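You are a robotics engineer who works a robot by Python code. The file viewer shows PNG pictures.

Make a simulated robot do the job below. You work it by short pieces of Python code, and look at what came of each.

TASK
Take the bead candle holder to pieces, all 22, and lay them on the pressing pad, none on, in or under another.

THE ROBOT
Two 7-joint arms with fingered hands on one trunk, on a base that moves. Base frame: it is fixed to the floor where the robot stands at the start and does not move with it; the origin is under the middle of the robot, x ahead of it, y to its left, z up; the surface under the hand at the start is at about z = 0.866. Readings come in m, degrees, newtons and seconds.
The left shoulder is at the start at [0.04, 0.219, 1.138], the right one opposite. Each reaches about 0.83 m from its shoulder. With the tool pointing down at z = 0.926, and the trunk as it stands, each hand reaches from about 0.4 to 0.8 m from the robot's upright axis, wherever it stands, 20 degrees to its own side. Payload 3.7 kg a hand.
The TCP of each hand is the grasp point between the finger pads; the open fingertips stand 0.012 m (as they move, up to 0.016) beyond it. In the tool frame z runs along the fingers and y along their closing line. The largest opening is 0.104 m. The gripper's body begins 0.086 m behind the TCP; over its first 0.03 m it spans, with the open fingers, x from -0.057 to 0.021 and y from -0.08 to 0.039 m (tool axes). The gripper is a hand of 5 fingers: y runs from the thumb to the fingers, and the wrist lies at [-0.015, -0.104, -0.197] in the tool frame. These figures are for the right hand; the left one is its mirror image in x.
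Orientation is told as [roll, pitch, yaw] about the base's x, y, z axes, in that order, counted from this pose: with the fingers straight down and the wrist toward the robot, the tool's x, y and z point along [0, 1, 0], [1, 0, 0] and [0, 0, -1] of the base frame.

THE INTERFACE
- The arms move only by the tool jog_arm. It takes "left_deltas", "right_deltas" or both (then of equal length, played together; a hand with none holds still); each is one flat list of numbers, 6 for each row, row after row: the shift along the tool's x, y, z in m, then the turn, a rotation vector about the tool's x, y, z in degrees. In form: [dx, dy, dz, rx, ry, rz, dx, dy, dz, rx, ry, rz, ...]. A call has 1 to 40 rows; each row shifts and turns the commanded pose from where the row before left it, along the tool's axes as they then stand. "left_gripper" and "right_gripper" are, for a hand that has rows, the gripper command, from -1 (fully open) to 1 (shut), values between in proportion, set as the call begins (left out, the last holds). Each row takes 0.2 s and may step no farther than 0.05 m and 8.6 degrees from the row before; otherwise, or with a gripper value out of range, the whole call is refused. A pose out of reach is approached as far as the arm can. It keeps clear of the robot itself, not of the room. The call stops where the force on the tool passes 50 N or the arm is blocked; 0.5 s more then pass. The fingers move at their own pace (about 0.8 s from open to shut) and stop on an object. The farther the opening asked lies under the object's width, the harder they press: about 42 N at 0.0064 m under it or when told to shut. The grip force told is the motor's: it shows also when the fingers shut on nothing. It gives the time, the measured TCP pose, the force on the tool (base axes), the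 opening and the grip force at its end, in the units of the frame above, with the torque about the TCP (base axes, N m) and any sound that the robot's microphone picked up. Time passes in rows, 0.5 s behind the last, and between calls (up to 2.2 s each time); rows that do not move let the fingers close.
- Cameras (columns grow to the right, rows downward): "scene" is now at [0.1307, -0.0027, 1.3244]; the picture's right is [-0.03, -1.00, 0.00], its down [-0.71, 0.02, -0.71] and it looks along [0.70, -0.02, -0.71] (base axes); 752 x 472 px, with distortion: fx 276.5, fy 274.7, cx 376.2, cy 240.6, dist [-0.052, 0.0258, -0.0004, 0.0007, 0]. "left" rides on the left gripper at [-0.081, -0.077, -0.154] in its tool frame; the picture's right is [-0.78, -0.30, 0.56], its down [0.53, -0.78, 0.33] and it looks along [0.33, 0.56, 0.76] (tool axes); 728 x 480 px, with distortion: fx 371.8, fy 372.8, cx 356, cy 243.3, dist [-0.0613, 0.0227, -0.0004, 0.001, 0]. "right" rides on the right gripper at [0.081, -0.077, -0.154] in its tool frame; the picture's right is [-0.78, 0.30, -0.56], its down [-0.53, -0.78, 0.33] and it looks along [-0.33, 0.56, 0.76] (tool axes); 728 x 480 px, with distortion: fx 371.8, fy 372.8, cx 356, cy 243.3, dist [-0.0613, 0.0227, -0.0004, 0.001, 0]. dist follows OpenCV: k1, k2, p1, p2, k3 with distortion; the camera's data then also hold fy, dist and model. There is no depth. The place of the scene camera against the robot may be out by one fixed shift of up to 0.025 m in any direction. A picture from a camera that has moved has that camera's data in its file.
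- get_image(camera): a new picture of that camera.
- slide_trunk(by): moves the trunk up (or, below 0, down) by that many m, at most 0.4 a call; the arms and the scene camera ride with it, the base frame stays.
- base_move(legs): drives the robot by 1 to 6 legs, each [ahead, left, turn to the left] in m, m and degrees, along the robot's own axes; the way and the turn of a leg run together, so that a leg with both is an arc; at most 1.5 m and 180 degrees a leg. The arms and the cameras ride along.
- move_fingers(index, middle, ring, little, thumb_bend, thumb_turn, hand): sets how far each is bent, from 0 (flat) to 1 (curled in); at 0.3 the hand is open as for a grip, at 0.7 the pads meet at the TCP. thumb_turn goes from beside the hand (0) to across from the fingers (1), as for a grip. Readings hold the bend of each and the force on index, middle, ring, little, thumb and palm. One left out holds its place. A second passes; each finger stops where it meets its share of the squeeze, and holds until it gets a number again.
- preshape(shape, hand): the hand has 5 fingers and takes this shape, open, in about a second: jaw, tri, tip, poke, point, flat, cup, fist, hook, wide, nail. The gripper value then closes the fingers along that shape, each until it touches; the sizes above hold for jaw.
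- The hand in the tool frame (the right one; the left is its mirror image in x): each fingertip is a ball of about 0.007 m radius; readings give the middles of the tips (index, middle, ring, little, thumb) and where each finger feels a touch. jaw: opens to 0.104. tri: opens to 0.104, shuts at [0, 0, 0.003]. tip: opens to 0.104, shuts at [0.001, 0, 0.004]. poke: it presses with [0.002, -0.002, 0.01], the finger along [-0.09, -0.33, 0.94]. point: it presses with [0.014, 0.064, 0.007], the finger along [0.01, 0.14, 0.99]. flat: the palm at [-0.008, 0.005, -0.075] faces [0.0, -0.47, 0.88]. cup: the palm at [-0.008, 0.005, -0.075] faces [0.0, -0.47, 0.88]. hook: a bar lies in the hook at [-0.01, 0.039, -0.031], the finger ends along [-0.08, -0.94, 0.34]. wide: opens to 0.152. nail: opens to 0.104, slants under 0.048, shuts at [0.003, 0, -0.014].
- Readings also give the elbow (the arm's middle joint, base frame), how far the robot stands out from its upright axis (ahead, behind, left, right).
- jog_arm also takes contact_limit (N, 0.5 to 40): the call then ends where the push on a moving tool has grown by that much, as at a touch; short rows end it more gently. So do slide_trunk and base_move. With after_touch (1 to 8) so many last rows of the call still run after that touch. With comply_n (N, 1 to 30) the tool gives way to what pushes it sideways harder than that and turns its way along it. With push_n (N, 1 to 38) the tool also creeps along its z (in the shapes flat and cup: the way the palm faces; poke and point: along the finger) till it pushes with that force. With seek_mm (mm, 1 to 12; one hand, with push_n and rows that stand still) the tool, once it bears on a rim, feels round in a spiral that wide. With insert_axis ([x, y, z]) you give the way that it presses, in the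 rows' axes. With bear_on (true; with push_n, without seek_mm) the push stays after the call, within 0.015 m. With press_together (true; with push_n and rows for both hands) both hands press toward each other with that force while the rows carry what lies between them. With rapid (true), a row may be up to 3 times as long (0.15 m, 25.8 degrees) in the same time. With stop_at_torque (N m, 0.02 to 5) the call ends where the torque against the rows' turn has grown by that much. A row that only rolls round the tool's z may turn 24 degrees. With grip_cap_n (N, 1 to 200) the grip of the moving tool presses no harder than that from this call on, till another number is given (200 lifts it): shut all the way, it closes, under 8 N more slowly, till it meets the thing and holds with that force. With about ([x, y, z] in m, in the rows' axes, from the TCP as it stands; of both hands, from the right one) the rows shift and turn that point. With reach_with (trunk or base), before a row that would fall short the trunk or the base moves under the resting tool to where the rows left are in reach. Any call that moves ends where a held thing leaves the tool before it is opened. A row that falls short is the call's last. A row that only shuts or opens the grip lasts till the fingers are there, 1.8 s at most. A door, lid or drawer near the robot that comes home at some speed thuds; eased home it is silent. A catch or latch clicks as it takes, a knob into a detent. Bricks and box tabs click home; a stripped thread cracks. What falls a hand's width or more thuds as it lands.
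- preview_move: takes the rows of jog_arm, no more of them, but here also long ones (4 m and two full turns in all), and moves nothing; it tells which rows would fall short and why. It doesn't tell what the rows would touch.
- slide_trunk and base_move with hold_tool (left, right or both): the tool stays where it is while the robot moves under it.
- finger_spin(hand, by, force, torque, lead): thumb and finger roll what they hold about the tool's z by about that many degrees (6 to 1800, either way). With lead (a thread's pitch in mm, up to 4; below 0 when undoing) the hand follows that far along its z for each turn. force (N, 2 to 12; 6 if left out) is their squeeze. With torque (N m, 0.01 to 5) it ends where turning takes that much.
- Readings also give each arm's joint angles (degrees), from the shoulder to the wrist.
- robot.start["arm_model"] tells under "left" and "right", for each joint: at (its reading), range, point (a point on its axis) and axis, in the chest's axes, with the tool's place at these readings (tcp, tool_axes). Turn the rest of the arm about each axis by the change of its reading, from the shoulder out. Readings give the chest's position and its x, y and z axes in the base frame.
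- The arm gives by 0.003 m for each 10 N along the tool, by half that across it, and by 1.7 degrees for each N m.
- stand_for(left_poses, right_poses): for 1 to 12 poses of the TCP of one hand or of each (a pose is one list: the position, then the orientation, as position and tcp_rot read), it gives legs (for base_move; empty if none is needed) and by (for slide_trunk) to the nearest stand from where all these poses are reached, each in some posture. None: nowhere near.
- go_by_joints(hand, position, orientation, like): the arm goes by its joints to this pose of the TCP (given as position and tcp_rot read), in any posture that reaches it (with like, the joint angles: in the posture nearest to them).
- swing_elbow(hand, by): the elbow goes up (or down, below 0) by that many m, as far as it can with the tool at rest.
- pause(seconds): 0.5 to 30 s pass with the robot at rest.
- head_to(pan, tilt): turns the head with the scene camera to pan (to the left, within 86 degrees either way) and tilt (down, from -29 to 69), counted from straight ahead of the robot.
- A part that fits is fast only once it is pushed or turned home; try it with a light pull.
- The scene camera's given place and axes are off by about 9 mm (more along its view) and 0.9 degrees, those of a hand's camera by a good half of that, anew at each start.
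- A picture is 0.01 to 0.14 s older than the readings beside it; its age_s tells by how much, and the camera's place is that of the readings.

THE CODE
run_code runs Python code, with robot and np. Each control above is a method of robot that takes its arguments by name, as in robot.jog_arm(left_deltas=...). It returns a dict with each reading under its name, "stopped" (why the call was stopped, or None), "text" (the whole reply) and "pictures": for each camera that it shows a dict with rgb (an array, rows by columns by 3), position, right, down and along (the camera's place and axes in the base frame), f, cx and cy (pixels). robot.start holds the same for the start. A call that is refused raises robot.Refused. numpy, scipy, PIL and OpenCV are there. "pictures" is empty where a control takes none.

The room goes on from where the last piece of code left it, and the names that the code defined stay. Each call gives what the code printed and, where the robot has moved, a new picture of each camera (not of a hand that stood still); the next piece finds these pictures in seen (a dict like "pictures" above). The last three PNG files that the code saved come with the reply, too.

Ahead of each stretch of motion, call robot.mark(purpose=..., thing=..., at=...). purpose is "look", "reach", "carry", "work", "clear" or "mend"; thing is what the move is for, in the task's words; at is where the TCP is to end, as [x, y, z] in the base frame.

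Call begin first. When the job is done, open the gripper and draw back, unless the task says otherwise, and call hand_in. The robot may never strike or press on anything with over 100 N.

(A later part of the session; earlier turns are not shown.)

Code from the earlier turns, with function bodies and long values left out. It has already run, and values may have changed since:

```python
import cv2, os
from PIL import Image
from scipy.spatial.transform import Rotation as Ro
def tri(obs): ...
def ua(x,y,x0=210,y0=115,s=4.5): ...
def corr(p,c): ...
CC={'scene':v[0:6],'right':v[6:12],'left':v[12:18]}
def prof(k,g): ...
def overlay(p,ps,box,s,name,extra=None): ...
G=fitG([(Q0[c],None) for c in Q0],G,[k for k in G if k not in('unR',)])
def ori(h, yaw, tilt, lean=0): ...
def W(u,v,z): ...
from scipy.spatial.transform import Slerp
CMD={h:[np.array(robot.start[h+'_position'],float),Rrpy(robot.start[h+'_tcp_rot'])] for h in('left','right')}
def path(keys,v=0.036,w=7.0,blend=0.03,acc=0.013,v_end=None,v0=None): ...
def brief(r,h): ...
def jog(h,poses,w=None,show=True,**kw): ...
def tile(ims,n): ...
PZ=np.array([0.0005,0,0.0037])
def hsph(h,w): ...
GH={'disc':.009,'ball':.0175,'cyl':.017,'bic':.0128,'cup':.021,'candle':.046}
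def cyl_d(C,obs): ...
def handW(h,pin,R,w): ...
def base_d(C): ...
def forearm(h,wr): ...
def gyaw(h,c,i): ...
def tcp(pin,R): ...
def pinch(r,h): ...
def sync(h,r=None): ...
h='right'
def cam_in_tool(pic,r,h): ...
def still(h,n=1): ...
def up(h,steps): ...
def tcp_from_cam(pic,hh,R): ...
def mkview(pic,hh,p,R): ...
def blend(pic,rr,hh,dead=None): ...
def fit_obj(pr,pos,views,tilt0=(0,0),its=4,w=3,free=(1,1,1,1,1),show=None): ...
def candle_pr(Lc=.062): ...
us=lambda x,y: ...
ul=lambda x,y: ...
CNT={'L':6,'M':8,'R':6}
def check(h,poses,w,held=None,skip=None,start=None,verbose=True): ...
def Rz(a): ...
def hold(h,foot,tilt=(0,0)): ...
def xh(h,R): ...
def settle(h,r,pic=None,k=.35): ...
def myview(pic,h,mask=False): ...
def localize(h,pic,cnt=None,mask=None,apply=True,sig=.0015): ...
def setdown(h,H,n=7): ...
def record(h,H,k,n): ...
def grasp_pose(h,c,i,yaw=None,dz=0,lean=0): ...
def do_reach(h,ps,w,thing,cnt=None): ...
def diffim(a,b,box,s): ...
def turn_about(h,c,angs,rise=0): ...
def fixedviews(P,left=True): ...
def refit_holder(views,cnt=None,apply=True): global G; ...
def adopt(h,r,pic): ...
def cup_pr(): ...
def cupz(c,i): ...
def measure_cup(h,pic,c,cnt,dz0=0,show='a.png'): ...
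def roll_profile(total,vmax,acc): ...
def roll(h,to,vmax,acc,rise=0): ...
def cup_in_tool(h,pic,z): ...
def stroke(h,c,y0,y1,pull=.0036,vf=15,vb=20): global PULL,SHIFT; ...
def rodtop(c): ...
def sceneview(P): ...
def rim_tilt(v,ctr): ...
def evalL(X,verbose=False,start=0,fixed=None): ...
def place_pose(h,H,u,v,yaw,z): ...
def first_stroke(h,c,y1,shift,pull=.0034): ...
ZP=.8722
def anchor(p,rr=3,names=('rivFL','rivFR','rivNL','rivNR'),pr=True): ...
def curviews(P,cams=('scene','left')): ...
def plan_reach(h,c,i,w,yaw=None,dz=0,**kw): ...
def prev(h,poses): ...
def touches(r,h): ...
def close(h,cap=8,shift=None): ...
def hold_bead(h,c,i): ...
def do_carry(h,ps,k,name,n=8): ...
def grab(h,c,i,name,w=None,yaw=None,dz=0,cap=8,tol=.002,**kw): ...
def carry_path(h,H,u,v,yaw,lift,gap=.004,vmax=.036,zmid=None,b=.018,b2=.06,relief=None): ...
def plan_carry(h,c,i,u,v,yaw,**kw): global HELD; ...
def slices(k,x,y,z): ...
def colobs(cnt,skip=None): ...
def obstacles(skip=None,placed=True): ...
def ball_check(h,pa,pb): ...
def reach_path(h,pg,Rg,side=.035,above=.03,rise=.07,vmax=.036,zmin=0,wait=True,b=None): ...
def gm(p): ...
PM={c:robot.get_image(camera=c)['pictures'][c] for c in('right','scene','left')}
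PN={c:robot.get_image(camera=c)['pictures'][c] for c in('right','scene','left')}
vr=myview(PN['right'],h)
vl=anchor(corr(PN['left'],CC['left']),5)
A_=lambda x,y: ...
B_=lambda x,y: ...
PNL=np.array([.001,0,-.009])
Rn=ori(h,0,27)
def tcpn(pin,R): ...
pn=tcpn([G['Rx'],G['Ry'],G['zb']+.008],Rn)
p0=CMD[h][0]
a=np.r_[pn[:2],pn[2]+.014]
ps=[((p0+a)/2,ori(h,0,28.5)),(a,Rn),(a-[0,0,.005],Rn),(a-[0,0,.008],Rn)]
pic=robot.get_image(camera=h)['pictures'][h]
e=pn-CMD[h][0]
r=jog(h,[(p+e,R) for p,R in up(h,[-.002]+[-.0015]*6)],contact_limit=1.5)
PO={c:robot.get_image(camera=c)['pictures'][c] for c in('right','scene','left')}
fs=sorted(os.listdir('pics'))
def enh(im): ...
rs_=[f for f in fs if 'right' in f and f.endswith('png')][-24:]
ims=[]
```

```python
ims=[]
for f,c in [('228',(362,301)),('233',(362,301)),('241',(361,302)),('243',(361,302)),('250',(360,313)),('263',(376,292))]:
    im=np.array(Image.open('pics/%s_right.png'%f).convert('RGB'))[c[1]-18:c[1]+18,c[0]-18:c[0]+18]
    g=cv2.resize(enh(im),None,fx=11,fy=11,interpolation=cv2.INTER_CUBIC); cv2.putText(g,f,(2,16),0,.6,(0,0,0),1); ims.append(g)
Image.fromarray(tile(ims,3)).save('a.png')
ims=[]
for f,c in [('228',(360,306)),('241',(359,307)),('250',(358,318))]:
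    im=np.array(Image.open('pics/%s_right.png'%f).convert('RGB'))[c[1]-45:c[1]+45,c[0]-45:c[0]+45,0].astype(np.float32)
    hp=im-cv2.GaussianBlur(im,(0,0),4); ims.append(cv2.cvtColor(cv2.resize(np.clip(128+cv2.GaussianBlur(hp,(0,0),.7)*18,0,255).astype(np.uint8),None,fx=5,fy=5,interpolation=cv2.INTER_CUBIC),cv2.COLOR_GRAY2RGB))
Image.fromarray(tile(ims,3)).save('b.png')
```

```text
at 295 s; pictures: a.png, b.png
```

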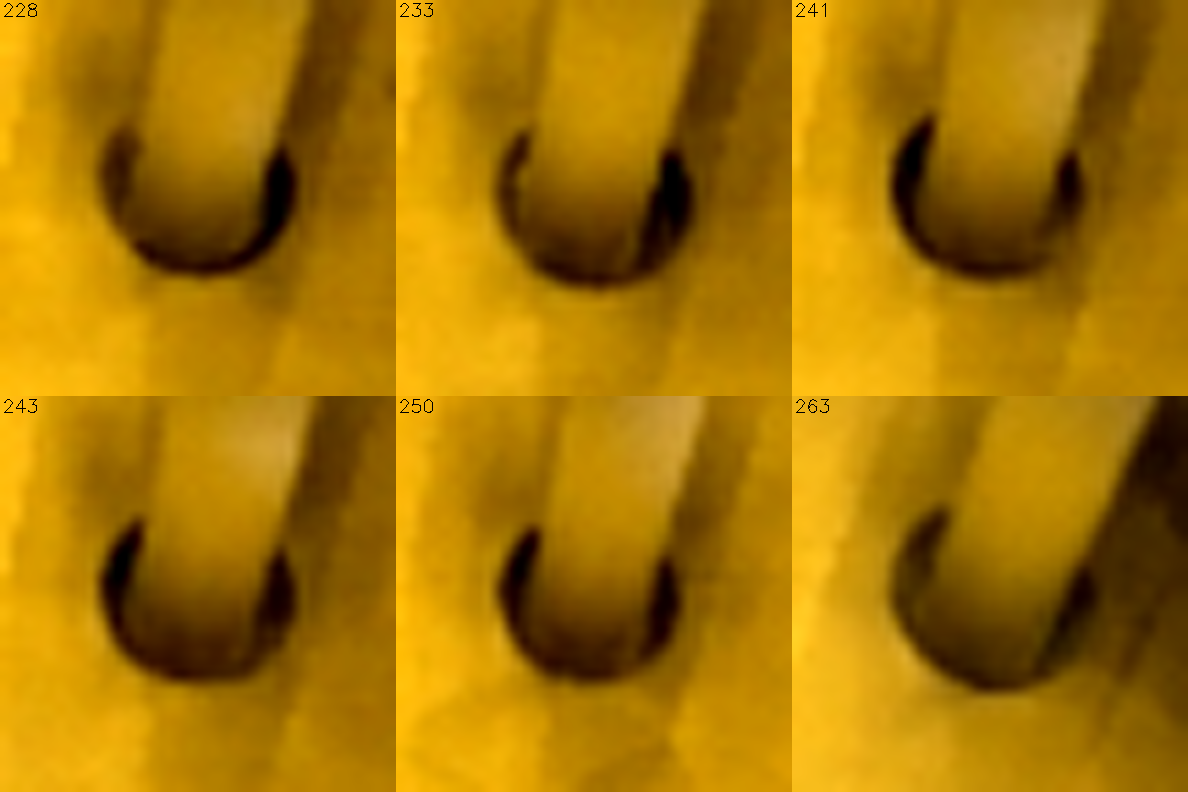

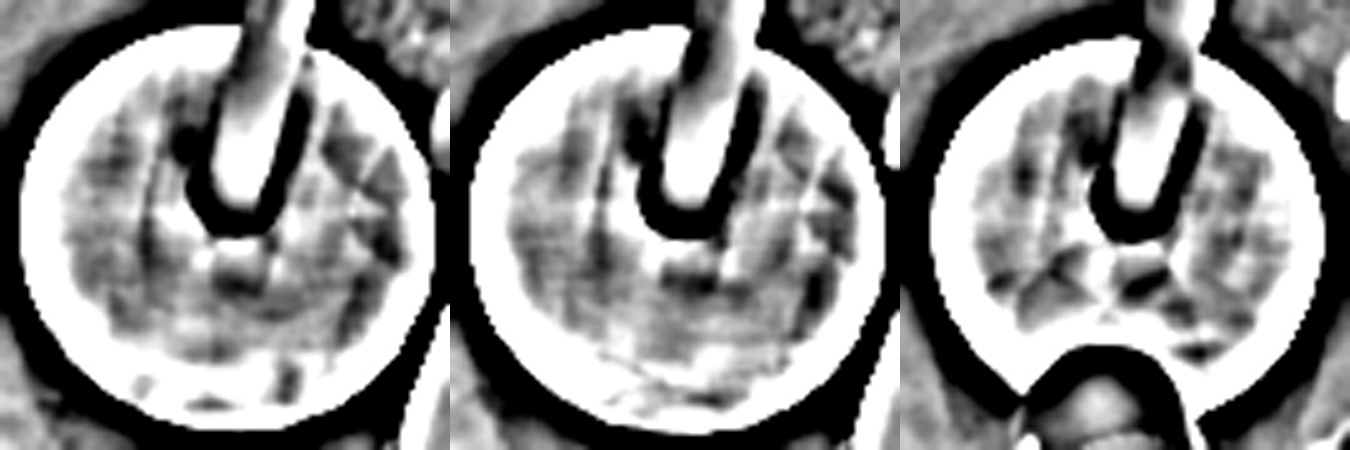

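```python
adopt(h,r,PO['right']); localize(h,PO['right'])
PNL=np.array([.001,0,-.0127])
Rn=ori(h,0,20); pin0=CMD[h][0]+CMD[h][1]@PNL; print(pin0-[G['Rx'],G['Ry'],G['zb']])
tg=np.array([G['Rx']+.0003,G['Ry']-.0035,G['zb']+.012])
R1=ori(h,0,23.5)
ps=[(tcpn((pin0+tg)/2+[0,0,.001],R1),R1),(tcpn(tg,Rn),Rn)]
ps+=[(ps[-1][0]-[0,0,d],Rn) for d in(.0012,.0024,.0036,.0048,.006,.007)]
r=jog(h,ps,contact_limit=2.0)
PO={c:robot.get_image(camera=c)['pictures'][c] for c in('right','scene','left')}
CMD[h][1]=Rn; localize(h,PO['right']); print(CMD[h][0]+CMD[h][1]@PNL-[G['Rx'],G['Ry'],G['zb']])
Image.fromarray(tile([overlay(gm(PO['right']),None,(280,190,480,420),4,None),overlay(gm(PO['left']),None,(630,90,728,220),7,None)],2)).save('a.png')
```

```text
localize [-0.4 -0.5 -1. ] n 393 med 0.51
[-0.0001 -0.0019  0.0092]
t 297.0 stop stopped in row 8 (right hand): the force on the tool changed by as much as was asked; the commanded pose now lies on the row's line, as far along as the tool got | p [ 0.5588 -0.0039  0.8934] rot [19.9, 0.0, -0.1] dcmd [0. 0. 0.] [0. 0. 0.] 
   F [-0.5, 0.9, 0.6] T [0.01, 0.03, -0.02] w 0.05 gf 0.1 ff [0.0, 0.1, 0.0, 0.0, 0.8, 0.0] 
   tips [ 0.0017  0.0316 -0.0124] [ 0.0005 -0.0328 -0.0129] q [78.7, 28.1, -85.9, 96.5, 48.4, -61.2, 83.3]
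   >> right_touch: [-, -, -, -, [-0.0034, -0.0278, -0.0039]]
   >> right joints allow a turn about the tool's z of: [120.0, -40.0]
   >> stopped in row 8 (right hand): the force on the tool changed by as much as was asked; the commanded pose now lies on the row's line, as far along as the tool got
localize [ 0.6 -0.4 -1.8] n 363 med 0.50
[ 0.0008 -0.0027  0.0087]
at 297 s; pictures: scene, right, a.png
```

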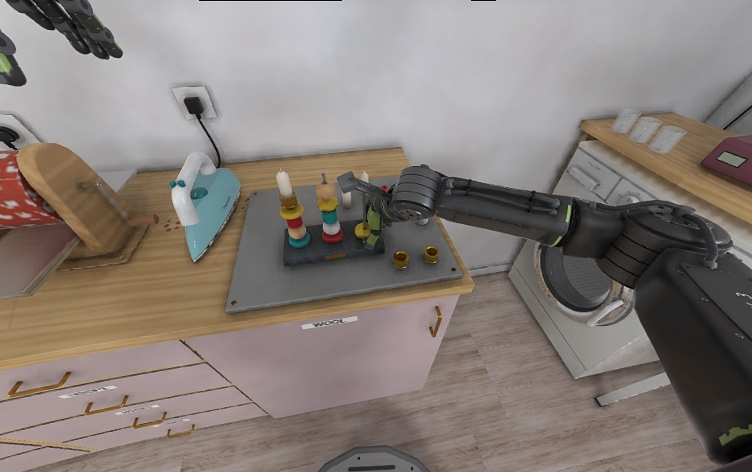

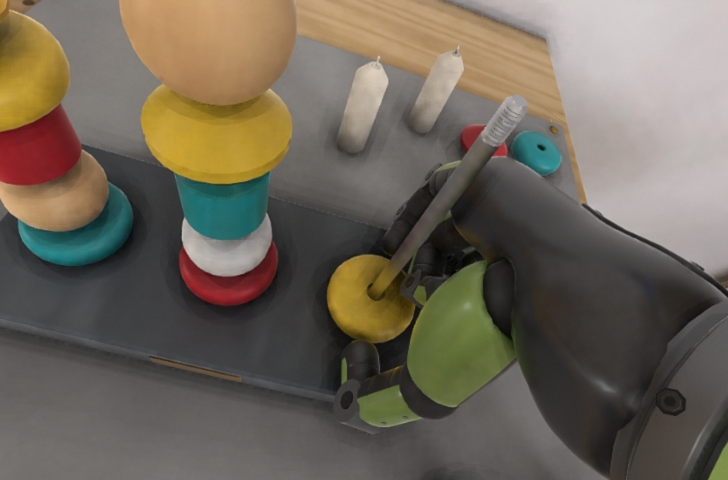

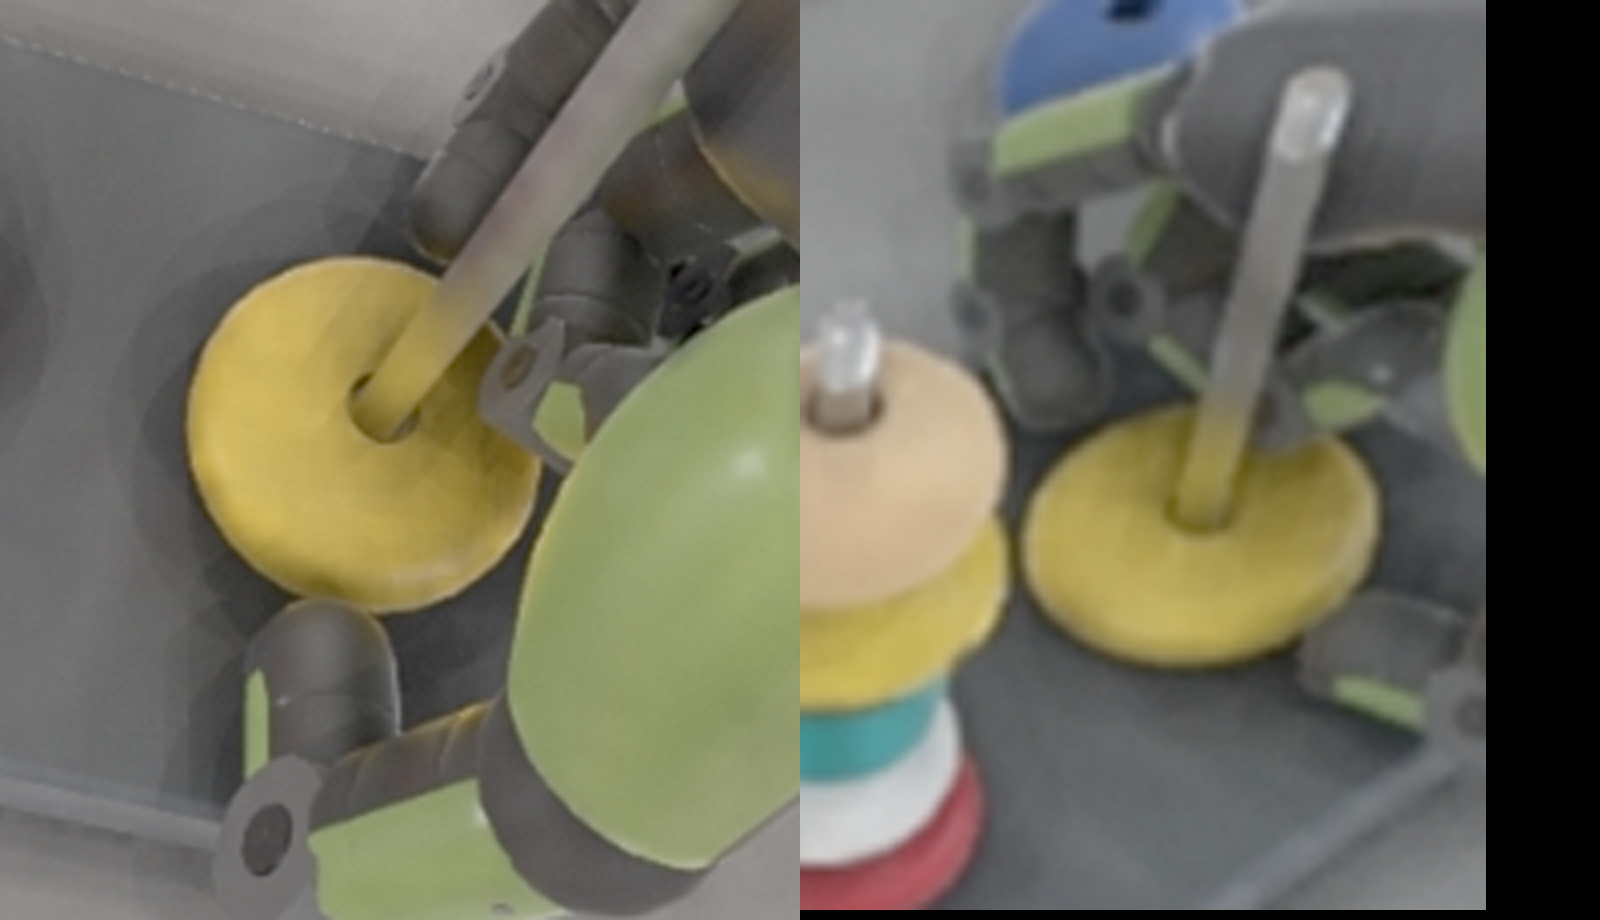

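```python
ps=up(h,[-.0012,0]); r=jog(h,ps,show=False); print(r[h+'_mean force'],r[h+'_finger forces'],r[h+'_touch'])
r=jog(h,still(h,8),w=0,grip_cap_n=5); print(r[h+'_mean force'])
PQ={c:robot.get_image(camera=c)['pictures'][c] for c in('right','scene','left')}
Image.fromarray(tile([overlay(gm(PQ['right']),None,(280,190,480,420),4,None),overlay(gm(PQ['left']),None,(630,90,728,220),7,None)],2)).save('a.png')
```

```text
Traceback (most recent call last):
  File "code78", line 2, in <module>
    ps=up(h,[-.0012,0]); r=jog(h,ps,show=False); print(r[h+'_mean force'],r[h+'_finger forces'],r[h+'_touch'])
                                                       ~^^^^^^^^^^^^^^^^^
KeyError: 'right_mean force'
at 297 s; pictures: scene
```

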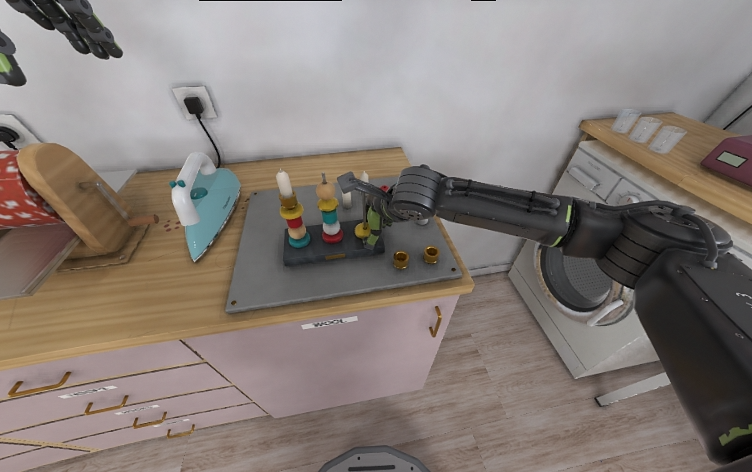

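```python
brief(r,h)
r=jog(h,still(h,8),w=0,grip_cap_n=5); print(r.get(h+'_mean force'))
PQ={c:robot.get_image(camera=c)['pictures'][c] for c in('right','scene','left')}
Image.fromarray(tile([overlay(gm(PQ['right']),None,(280,190,480,420),4,None),overlay(gm(PQ['left']),None,(630,90,728,220),7,None)],2)).save('a.png')
```

```text
t 297.4 stop None | p [ 0.5587 -0.0038  0.8932] rot [20.1, -0.1, -0.2] dcmd [-0.7  0.5  2.8] [ 0.1 -0.1 -0.2] 
   F [1.3, 0.7, 2.2] T [-0.02, 0.02, -0.02] w 0.0499 gf 0.0 ff [0.0, 0.0, 0.0, 0.0, 1.5, 0.0] 
   tips [ 0.0017  0.0316 -0.0124] [ 0.0005 -0.0328 -0.0129] q [78.6, 28.1, -85.9, 96.5, 48.3, -61.2, 83.3]
   >> right_touch: [-, -, -, -, [-0.0028, -0.0285, -0.0044]]
   >> right joints allow a turn about the tool's z of: [120.0, -40.0]
t 299.8 stop None | p [ 0.5594 -0.0044  0.8912] rot [20.1, -0.2, -0.2] dcmd [ 0.  -0.1  0.8] [ 0.1 -0.2 -0.2] 
   F [-1.1, -0.8, -1.2] T [0.03, -0.01, -0.03] w 0.0371 gf 5.5 ff [4.0, 0.1, 0.0, 0.1, 5.2, 0.0] 
   tips [ 0.0018  0.0248 -0.0137] [ 0.0021 -0.0269 -0.0148] q [78.5, 28.1, -86.0, 96.5, 48.2, -61.1, 83.4]
   >> right_touch: [[0.0025, 0.0204, -0.0139], -, -, -, [0.001, -0.0218, -0.0137]]
   >> right joints allow a turn about the tool's z of: [120.0, -40.0]
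[-0.54, -0.23, 0.48]
at 300 s; pictures: scene, right, a.png
```

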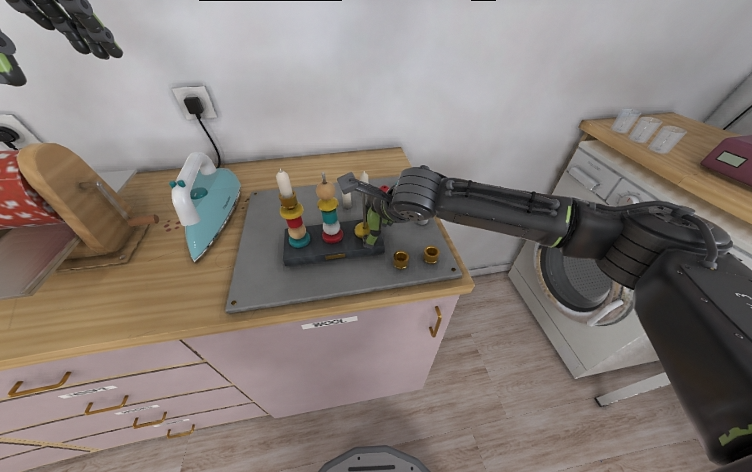

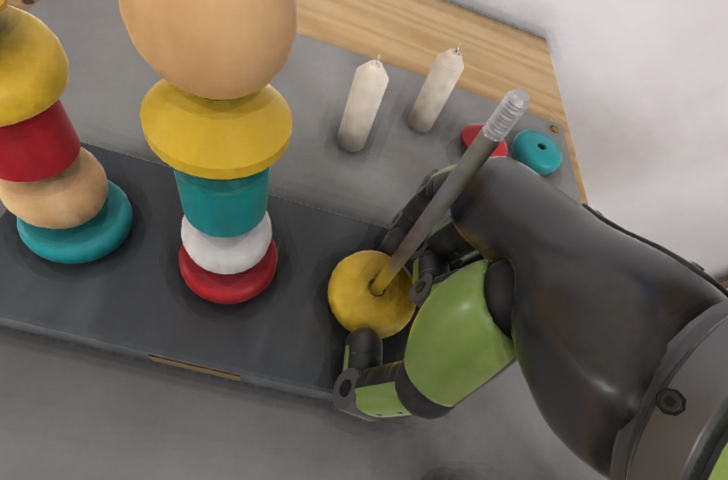

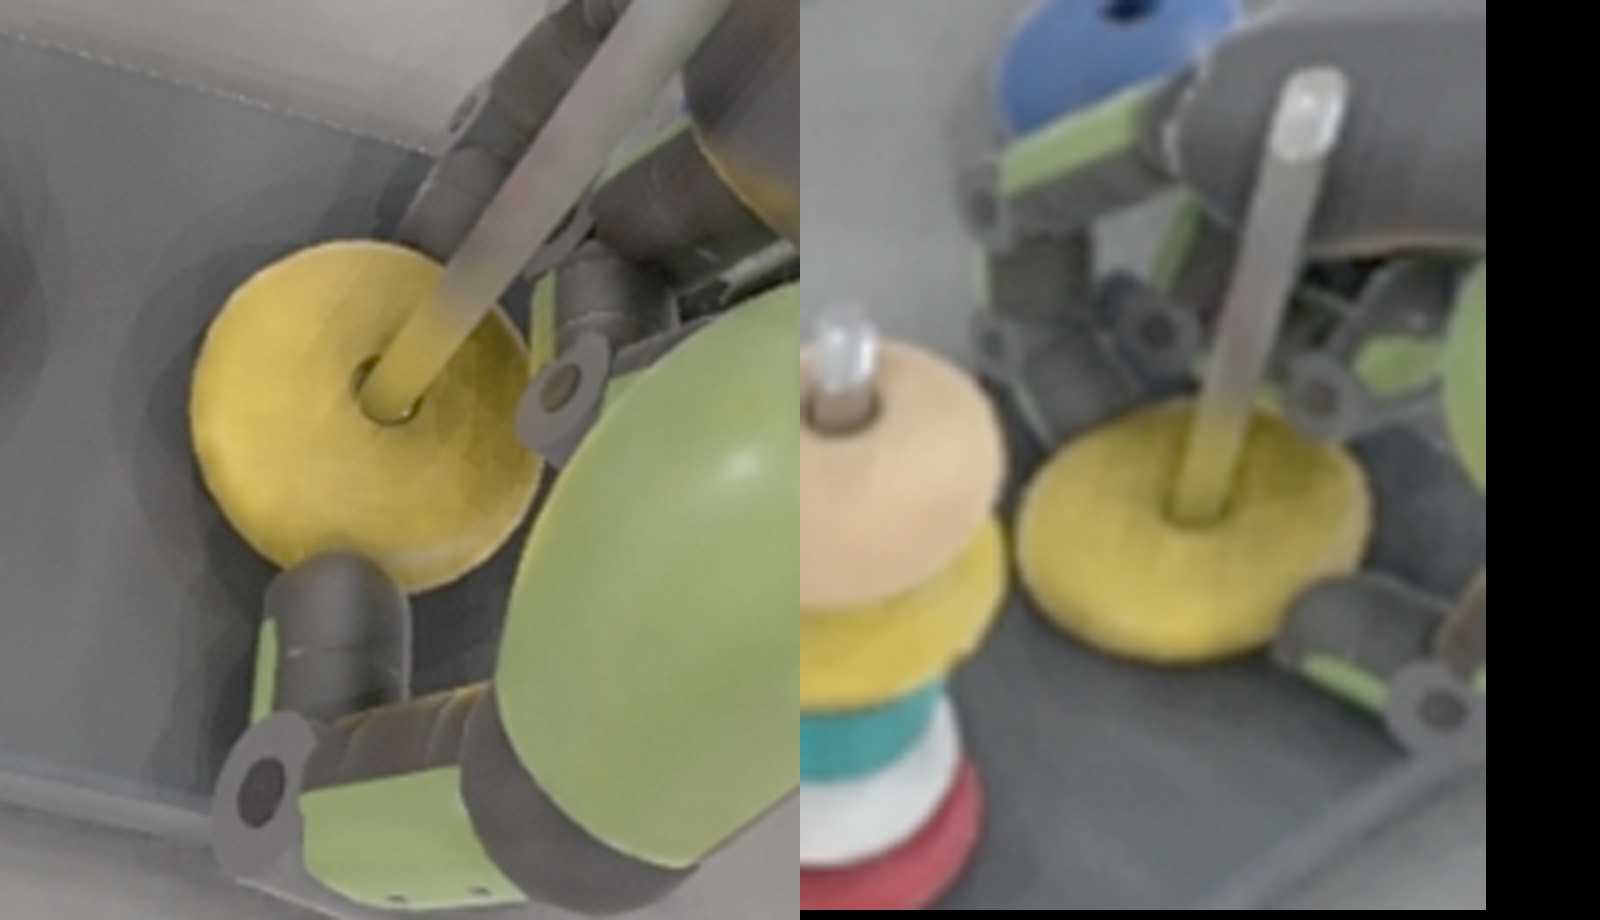

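```python
HELD=hold_bead(h,'R',0); HELD['tilt']=20
robot.mark(purpose='carry',thing='yellow disc bead',at=list(W(-.008,-.158,ZP-.003)))
r=jog(h,up(h,[.0015,.002,.0025,.002,0,0])); print(r.get(h+'_mean force'))
PR={c:robot.get_image(camera=c)['pictures'][c] for c in('right','scene','left')}
Image.fromarray(tile([overlay(gm(PR['right']),None,(280,190,480,420),4,None),overlay(gm(PR['left']),None,(630,90,728,220),7,None)],2)).save('a.png')
```

```text
t 301.1 stop None | p [ 0.558  -0.0051  0.8994] rot [20.1, -0.2, -0.2] dcmd [-1.4 -0.8  1. ] [ 0.1 -0.2 -0.2] 
   F [-0.8, 0.0, -0.8] T [-0.02, -0.01, 0.02] w 0.0367 gf 4.6 ff [3.4, 0.0, 0.1, 0.0, 4.1, 0.0] 
   tips [ 0.0018  0.0248 -0.0137] [ 0.0021 -0.0269 -0.0148] q [79.2, 28.3, -85.5, 96.9, 49.0, -61.8, 83.1]
   >> right_touch: [[0.0, 0.02, -0.0106], -, -, -, [0.0009, -0.0221, -0.0106]]
   >> right joints allow a turn about the tool's z of: [120.0, -40.0]
[-1.08, -0.26, -0.5]
at 301 s; pictures: scene, right, a.png
```

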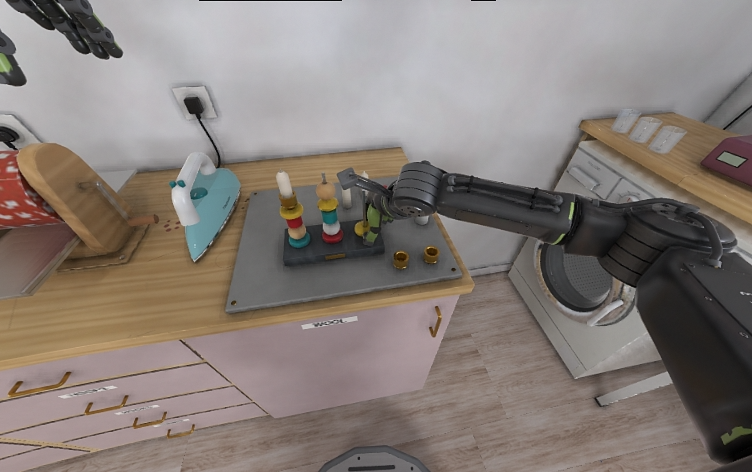

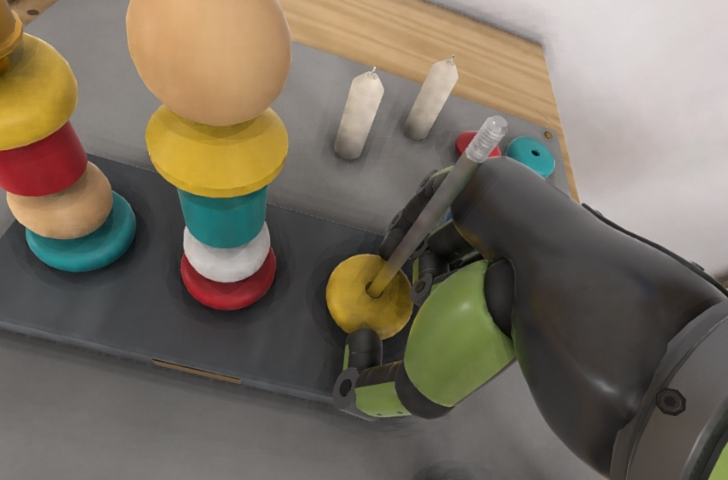

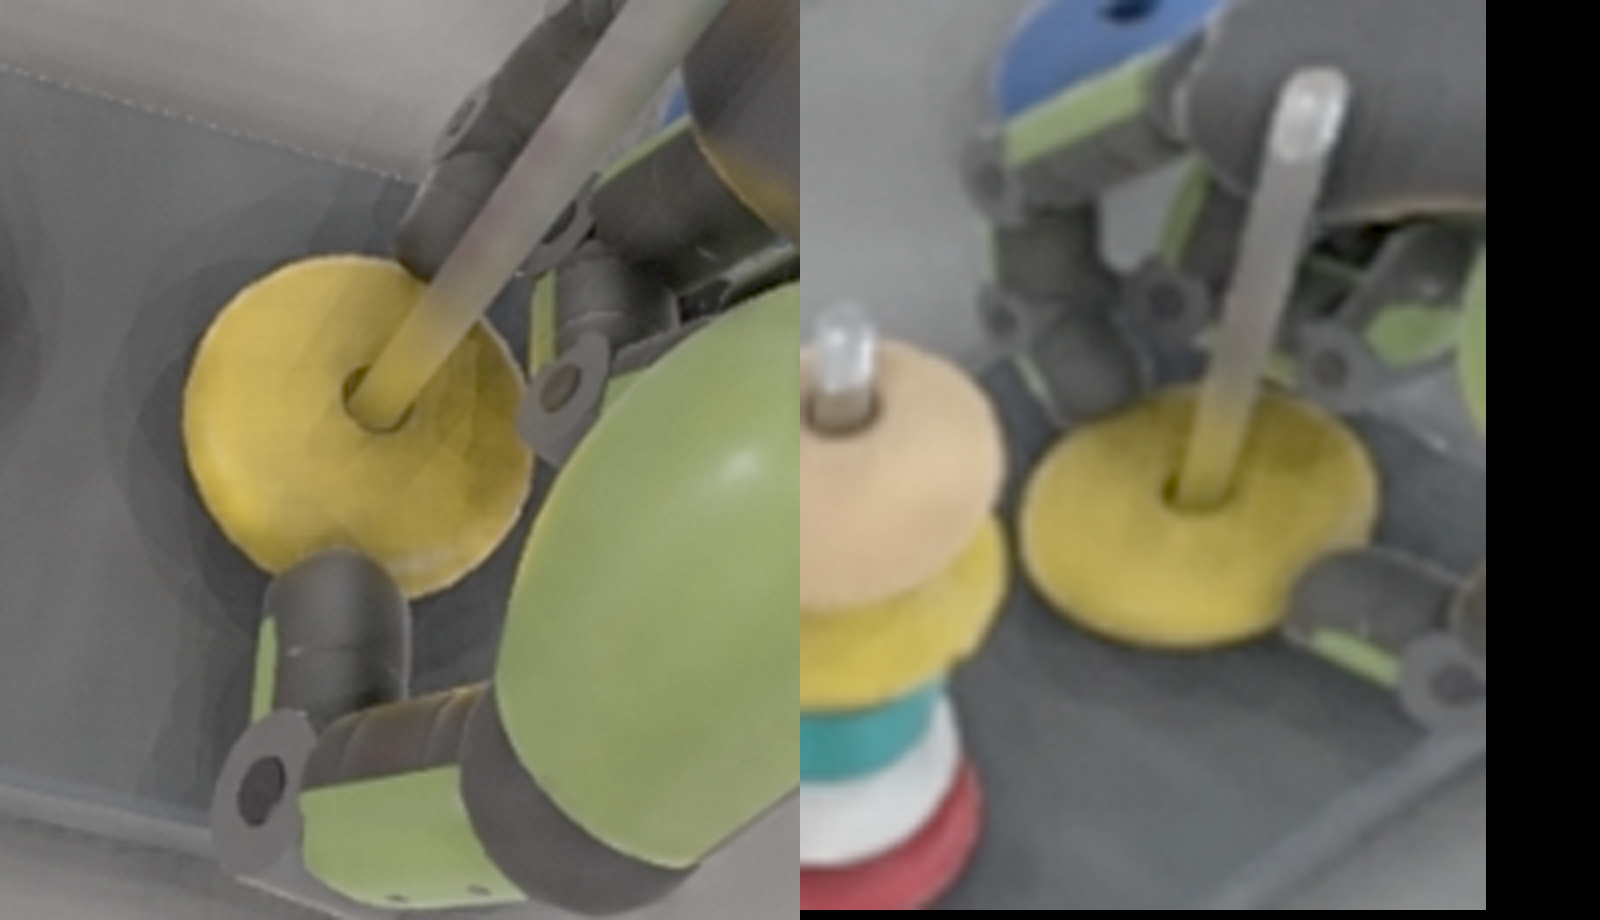

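```python
e=np.array([-.0006,0,0])
r=jog(h,[(p+e,R) for p,R in up(h,[.002,.005,.008,.008,.005,.002,0,0])]); print(r.get(h+'_mean force'))
PS={c:robot.get_image(camera=c)['pictures'][c] for c in('right','scene','left')}
Image.fromarray(tile([overlay(gm(PR['right']),None,(300,220,450,390),4,None),overlay(gm(PS['right']),None,(300,220,450,390),4,None),overlay(gm(PS['left']),None,(630,90,728,220),5,None)],3)).save('a.png')
```

```text
t 302.8 stop None | p [ 0.5586 -0.004   0.9289] rot [20.1, -0.2, -0.2] dcmd [-0.2  0.3  0.5] [ 0.1 -0.2 -0.2] 
   F [-0.4, 0.2, -0.3] T [0.02, -0.03, -0.01] w 0.0362 gf 5.1 ff [4.2, 0.0, 0.1, 0.1, 4.6, 0.0] 
   tips [ 0.0018  0.0248 -0.0137] [ 0.0002 -0.0273 -0.0145] q [81.8, 28.3, -83.5, 97.7, 52.2, -64.7, 81.8]
   >> right_touch: [[0.0, 0.0194, -0.0112], -, -, -, [-0.0009, -0.0199, -0.0107]]
   >> right joints allow a turn about the tool's z of: [120.0, -130.0]
[-0.53, -0.27, -0.51]
at 303 s; pictures: scene, right, a.png
```

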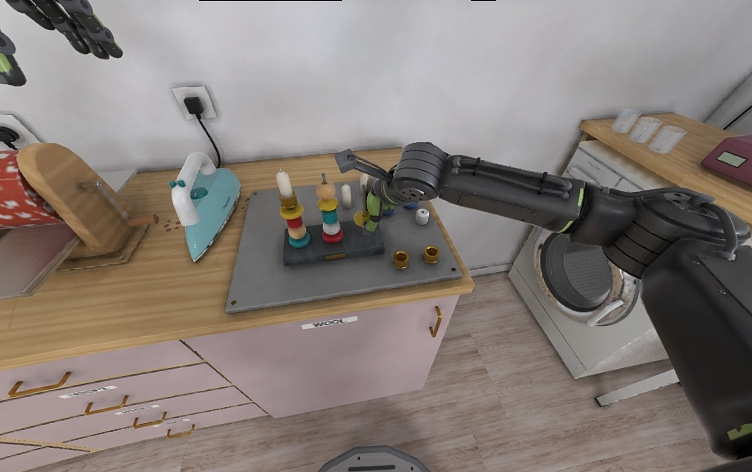

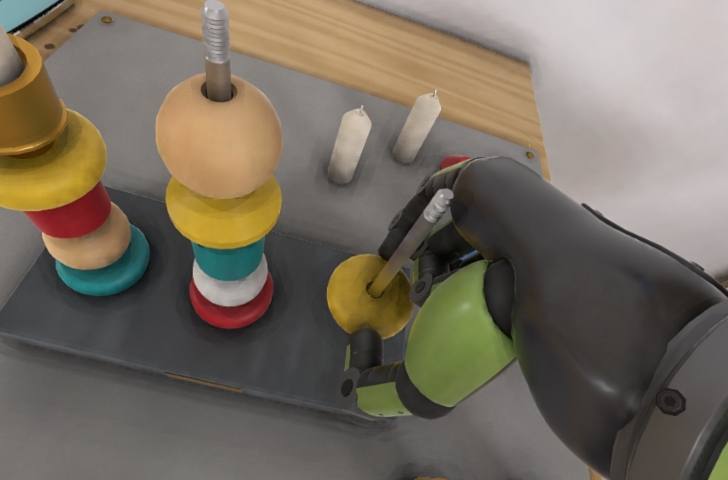

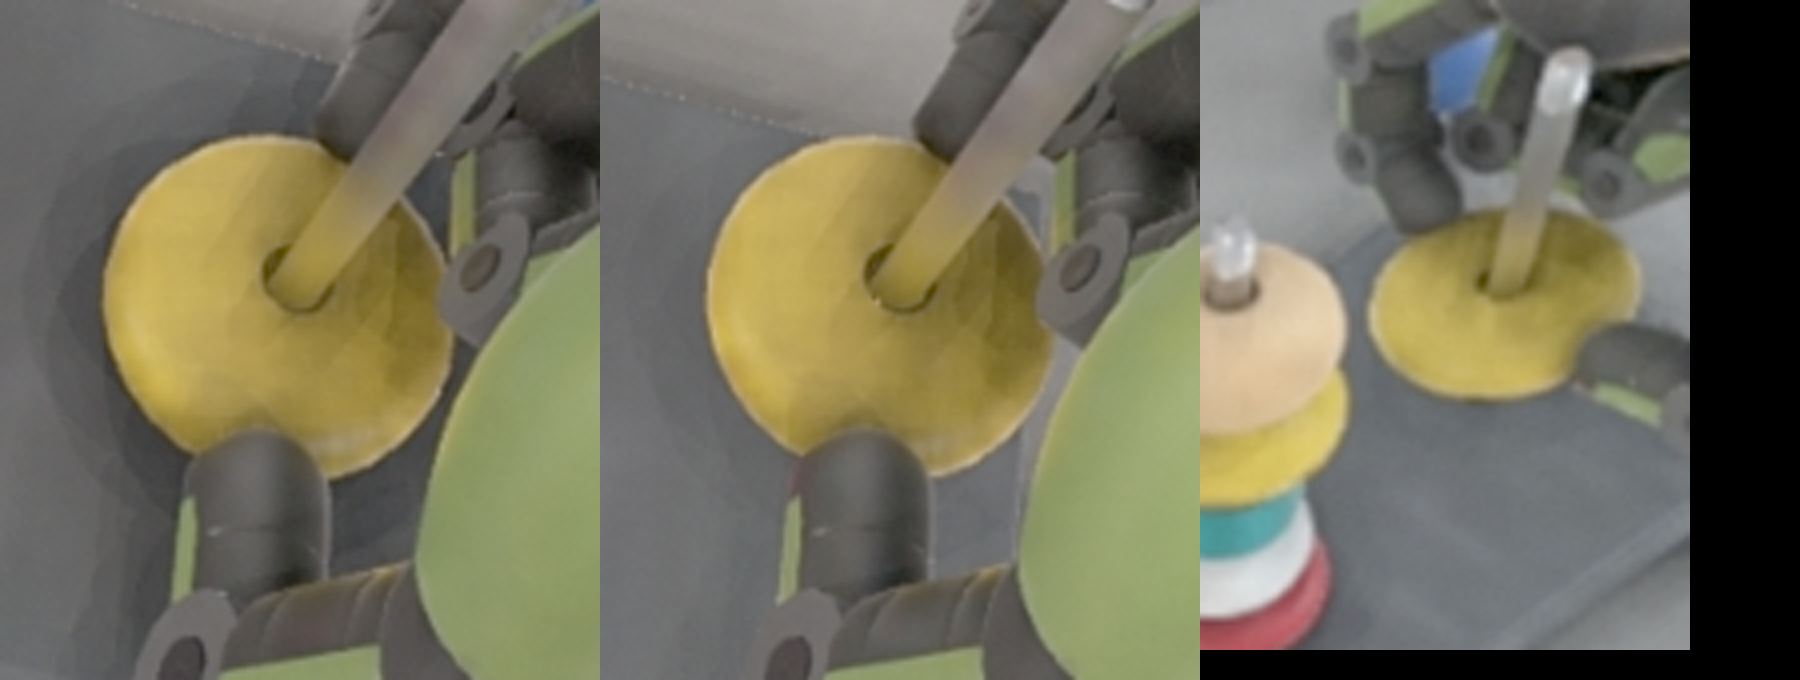

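```python
keep=[CMD[h][0].copy(),CMD[h][1].copy()]; CMD[h][0]=CMD[h][0]-[-.0006,0,.03]
vr=myview(PR['right'],h); vl=anchor(corr(PR['left'],CC['left']),5)
for n,a,b in[('thumb IP cap',(262,792),(652,683)),('index DIP cap',(460,118),(200,322)),('mid DIP cap',(558,392),(528,363))]:
    X,e=tri([(vr,A_(*a)),(vl,B_(*b))]); print(n,np.round(CMD[h][1].T@(X-CMD[h][0]),4),np.round(e,1).tolist())
CMD[h]=keep
CNT['R']=0; localize(h,PS['right'])
def disc_pr(): return prof('disc',G)[0]
v=myview(PS['right'],h); m=np.zeros((480,728),bool); m[:275,375:]=True; m[322:,340:388]=True; m[:,405:]=True; v['mask']=m
vl=anchor(corr(PS['left'],CC['left']),5); m=np.zeros((480,728),bool); m[:142,:]=True; m[150:,700:]=True; vl['mask']=m
f0=CMD[h][0]+CMD[h][1]@HELD['foot']-[0,0,.003]
x,e=fit_obj(disc_pr(),f0,[v,vl],show='a.png'); print(x[:3]-f0,np.degrees(x[3:]),e)
SHAPE={'right':'nail','left':'tip'}
_hs_tip=hsph
def hsph(h,w):
    s=_hs_tip(h,w)
    if SHAPE[h]=='nail':
        yi=w/2+.005
        s[:12]=[(.001,yi,-.013,.008),(.001,yi+.008,-.017,.008),(.001,yi+.016,-.022,.009),(.003,yi+.019,-.035,.0085),(.005,yi+.02,-.05,.0095),(.008,(yi+.045)/2,-.066,.01),(.011,.025,-.082,.012),
                (.001,-yi,-.0135,.009),(0,-yi-.021,-.02,.012),(0,-yi-.021,-.036,.011),(0,-.053,-.052,.013),(0,-.05,-.068,.015)]
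        if h=='left': s[:12,0]*=-1
    return s
HELD=hold(h,np.r_[f0[:2],x[2]]); HELD['tilt']=20; print(HELD)
def spot_clear(h,H,u,v,yaw,w):
    p,R=place_pose(h,H,u,v,yaw,ZP); C=handW(h,p+R@PZ,R,w); o=obstacles()
    foot=W(u,v,ZP); gap=(np.linalg.norm(o[:,:2]-foot[:2],axis=1)-o[:,2]).min()-.0223
    return cyl_d(C,o).min(),base_d(C).min(),(C[:,2]-C[:,3]).min()-ZP,gap
res_=[]
for u in np.arange(-.03,.025,.005):
    for v_ in np.arange(-.17,-.138,.005):
        for yw in range(-50,41,5):
            a=spot_clear(h,HELD,u,v_,yw,.056); res_.append((min(a[0],a[1],a[3],-v_-.105-.0223),u,v_,yw,a))
res_.sort(key=lambda t:-t[0])
for t in res_[:6]: print(np.round(t[:4],3),np.round(t[4],3))
```

```text
anchor 3 [-0.3  0.7  0.2] [-0.07  0.06  0.01] res [ 0.1  0.4  0.  -0.1 -0.1 -0.1]
thumb IP cap [ 0.0091 -0.0489 -0.0229] [[0.1, -0.7], [0.2, 0.2]]
index DIP cap [ 0.0084  0.0413 -0.0193] [[0.4, -0.2], [-0.1, 0.2]]
mid DIP cap [-0.0022 -0.001  -0.0402] [[1.6, -0.8], [-0.2, 0.7]]
localize [ 0.1 -0.2 -0.5] n 400 med 0.48
anchor 3 [-0.4  0.7  0.2] [-0.07  0.06  0.02] res [ 0.1  0.4  0.1 -0.2 -0.2 -0.1]
[ 0.0014 -0.      0.    ] [-2.7917 -0.6308] 0.19497687320205037
{'foot': array([-0.0001, -0.0008, -0.002 ]), 'axis': array([ 0.342 ,  0.    , -0.9397]), 'tilt': 20}
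[  0.009   0.     -0.15  -20.   ] [0.009 0.013 0.002 0.038]
[ 0.009 -0.01  -0.14  35.   ] [0.009 0.009 0.002 0.042]
[  0.008   0.     -0.145 -15.   ] [0.008 0.013 0.002 0.038]
[  0.008   0.     -0.145 -20.   ] [0.01  0.008 0.002 0.038]
[ 0.008 -0.015 -0.14  35.   ] [0.008 0.009 0.002 0.037]
[  0.008   0.     -0.14  -15.   ] [0.009 0.008 0.002 0.038]
at 303 s; pictures: a.png
```

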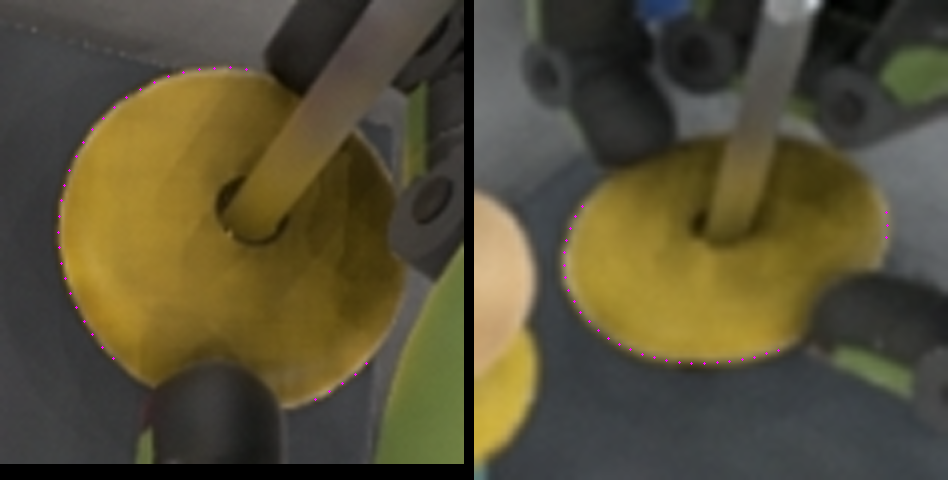

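```python
def path2(keys,blend,vs,acc=.006,v0=.003,v_end=.004,w=8):
    """like path, but with a speed limit for each leg"""
    dense=path(keys,v=.001,w=w*.001/max(vs),blend=blend,acc=.001,v0=.001,v_end=.001) if False else None
    P=np.array([k[0] for k in keys]); Rs=Ro.from_matrix([k[1] for k in keys]); vm=max(vs)
    d=np.array([max(np.linalg.norm(P[i+1]-P[i]),np.degrees((Rs[i].inv()*Rs[i+1]).magnitude())/w*vs[i],1e-6) for i in range(len(P)-1)])
    s=np.r_[0,np.cumsum(d)]; sl=Slerp(s,Rs); lin=lambda x:np.array([np.interp(x,s,P[:,j]) for j in range(3)])
    def at(x):
        for i in range(1,len(P)-1):
            b=min(blend[i-1],d[i-1]*.5 if i>1 else d[i-1]*.9,d[i]*.5 if i<len(P)-2 else d[i]*.9)
            if abs(x-s[i])<b:
                t=(x-s[i]+b)/(2*b); return (1-t)**2*lin(s[i]-b)+2*t*(1-t)*P[i]+t*t*lin(s[i]+b)
        return lin(x)
    xs=np.linspace(0,s[-1],600); dx=xs[1]; vl=np.array([vs[min(np.searchsorted(s,x,side='right')-1,len(vs)-1)] for x in xs],float); vl[0]=v0; vl[-1]=v_end*.6
    for i in range(1,600): vl[i]=min(vl[i],np.sqrt(vl[i-1]**2+2*acc*dx))
    for i in range(598,-1,-1): vl[i]=min(vl[i],np.sqrt(vl[i+1]**2+2*acc*dx))
    t=np.r_[0,np.cumsum(dx/((vl[1:]+vl[:-1])/2))]; n=int(np.ceil(t[-1]))
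    X=np.interp(np.arange(1,n+1)/n*t[-1],t,xs)
    return [(at(x),sl(min(x,s[-1])).as_matrix()) for x in X]
def nail_carry(h,c,H,u,v,yaw,gap=.004,vl=.012,vc=.026,relief=np.zeros(3),zmid=None):
    pp,Rp=place_pose(h,H,u,v,yaw,ZP+gap); p0,R_=CMD[h]; p0=p0+relief; foot=p0+R_@H['foot']; b=.018
    top=p0+[0,0,rodtop(c)-foot[2]+.012+b]; zm=max(pp[2]+.09,top[2]-.3*np.linalg.norm(pp[:2]-p0[:2])) if zmid is None else zmid
    ps=path2([(p0,R_),(top,R_),(np.r_[pp[:2],zm],Rp),(pp,Rp)],[b,.05],[vl,vc,vc])
    n=[j for j,(p,R) in enumerate(ps) if np.linalg.norm(p[:2]-ps[0][0][:2])>.0005][0]
    print('off axis at',ps[n][0][2]-p0[2]+foot[2]-rodtop(c))
    g=GH['disc']; GH['disc']=-(R_@(H['foot']-PZ))[2]
    b0=check(h,ps[:n+1],.044); b=check(h,ps[n+1:],.044,'disc',start=ps[n]); GH['disc']=g; pv=prev(h,ps)
    return ps,(min(b)>.005 and 'every row' in pv['text'])
ps,ok=nail_carry(h,'R',HELD,0.,-.151,-19); print(ok)
if ok: r=do_carry(h,ps,'disc','yellow disc bead')
```

```text
off axis at 0.020866797873306364
clearance hand 0.005@0 forearm 0.135@0 base 0.038@0 held 1.000@0 rows 10
clearance hand 0.009@11 forearm 0.098@11 base 0.018@11 held 0.021@2 rows 12
22 rows: every row is in reach
right 
True
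t 307.7 stop None | p [ 0.5722 -0.0851  0.8754] rot [20.0, 0.1, -18.9] dcmd [ 0.5 -1.   1. ] [0.03 0.09 0.1 ] 
   F [-0.8, -0.3, -0.8] T [0.03, 0.01, -0.03] w 0.0362 gf 5.1 ff [4.2, 0.0, 0.0, 0.0, 4.4, 0.0] 
   tips [ 0.0018  0.0248 -0.0137] [ 0.0002 -0.0273 -0.0145] q [77.1, 35.4, -87.0, 100.7, 41.0, -68.5, 99.3]
   >> right_touch: [[-0.0003, 0.0192, -0.012], -, -, -, [-0.0004, -0.0206, -0.0101]]
   >> right joints allow a turn about the tool's z of: [140.0, -50.0]
pose err [ 0.5 -1.   1. ]
setdown: stopped in row 5  foot [ 0.5697 -0.0846  0.8736] F [0.5, -0.1, 0.2] w 0.0366 []
at 309 s; pictures: scene, right
```

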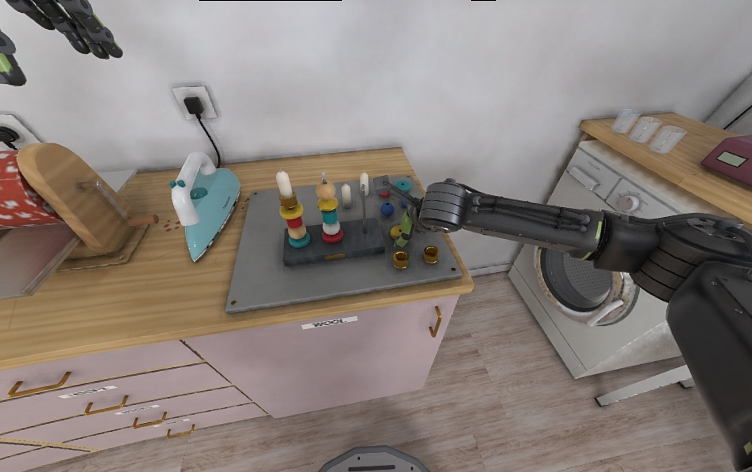

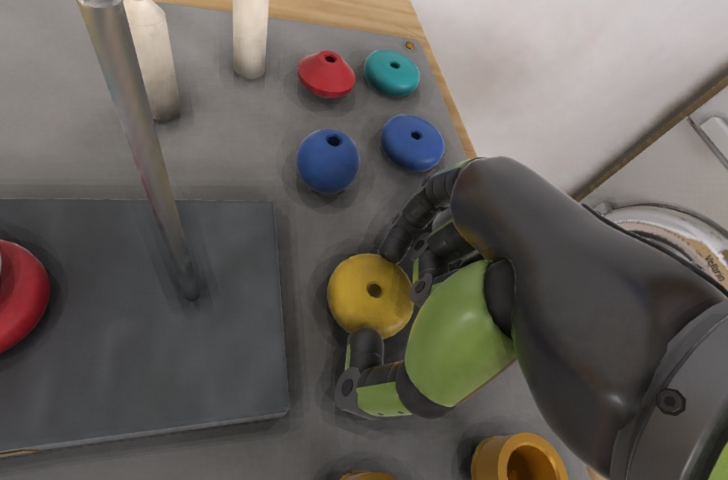

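```python
Rk=ori(h,35,20); pk=np.array([.50,-.27,1.13]); p0,R_=CMD[h]
ps=still(h,1)+path([CMD[h],(p0+[0,0,.11],R_),(pk,Rk)],blend=.06,v=.036,acc=.01,v0=.004,w=8)
b=check(h,ps,.054); pv=prev(h,ps)
robot.mark(purpose='clear',thing='yellow disc bead',at=list(pk))
r=jog(h,ps,w=.05)
```

```text
clearance hand -0.001@0 forearm 0.096@0 base 0.016@0 held 1.000@0 rows 15
15 rows: every row is in reach
right 
t 313.9 stop None | p [ 0.5001 -0.2704  1.1292] rot [20.0, -0.4, 34.8] dcmd [ 0.1 -0.4 -0.8] [ 0.23 -0.33 -0.2 ] 
   F [0.0, 0.3, 0.0] T [0.01, 0.02, 0.0] w 0.0494 gf 0.3 ff [0.0, 0.0, 0.0, 0.0, 0.0, 0.1] 
   tips [ 0.0004  0.0326 -0.0131] [-0.0002 -0.0338 -0.0142] q [96.1, 58.4, -64.3, 81.9, 111.5, -85.2, 1.2]
   >> right joints allow a turn about the tool's z of: [140.0, -60.0]
at 314 s; pictures: scene, right
```

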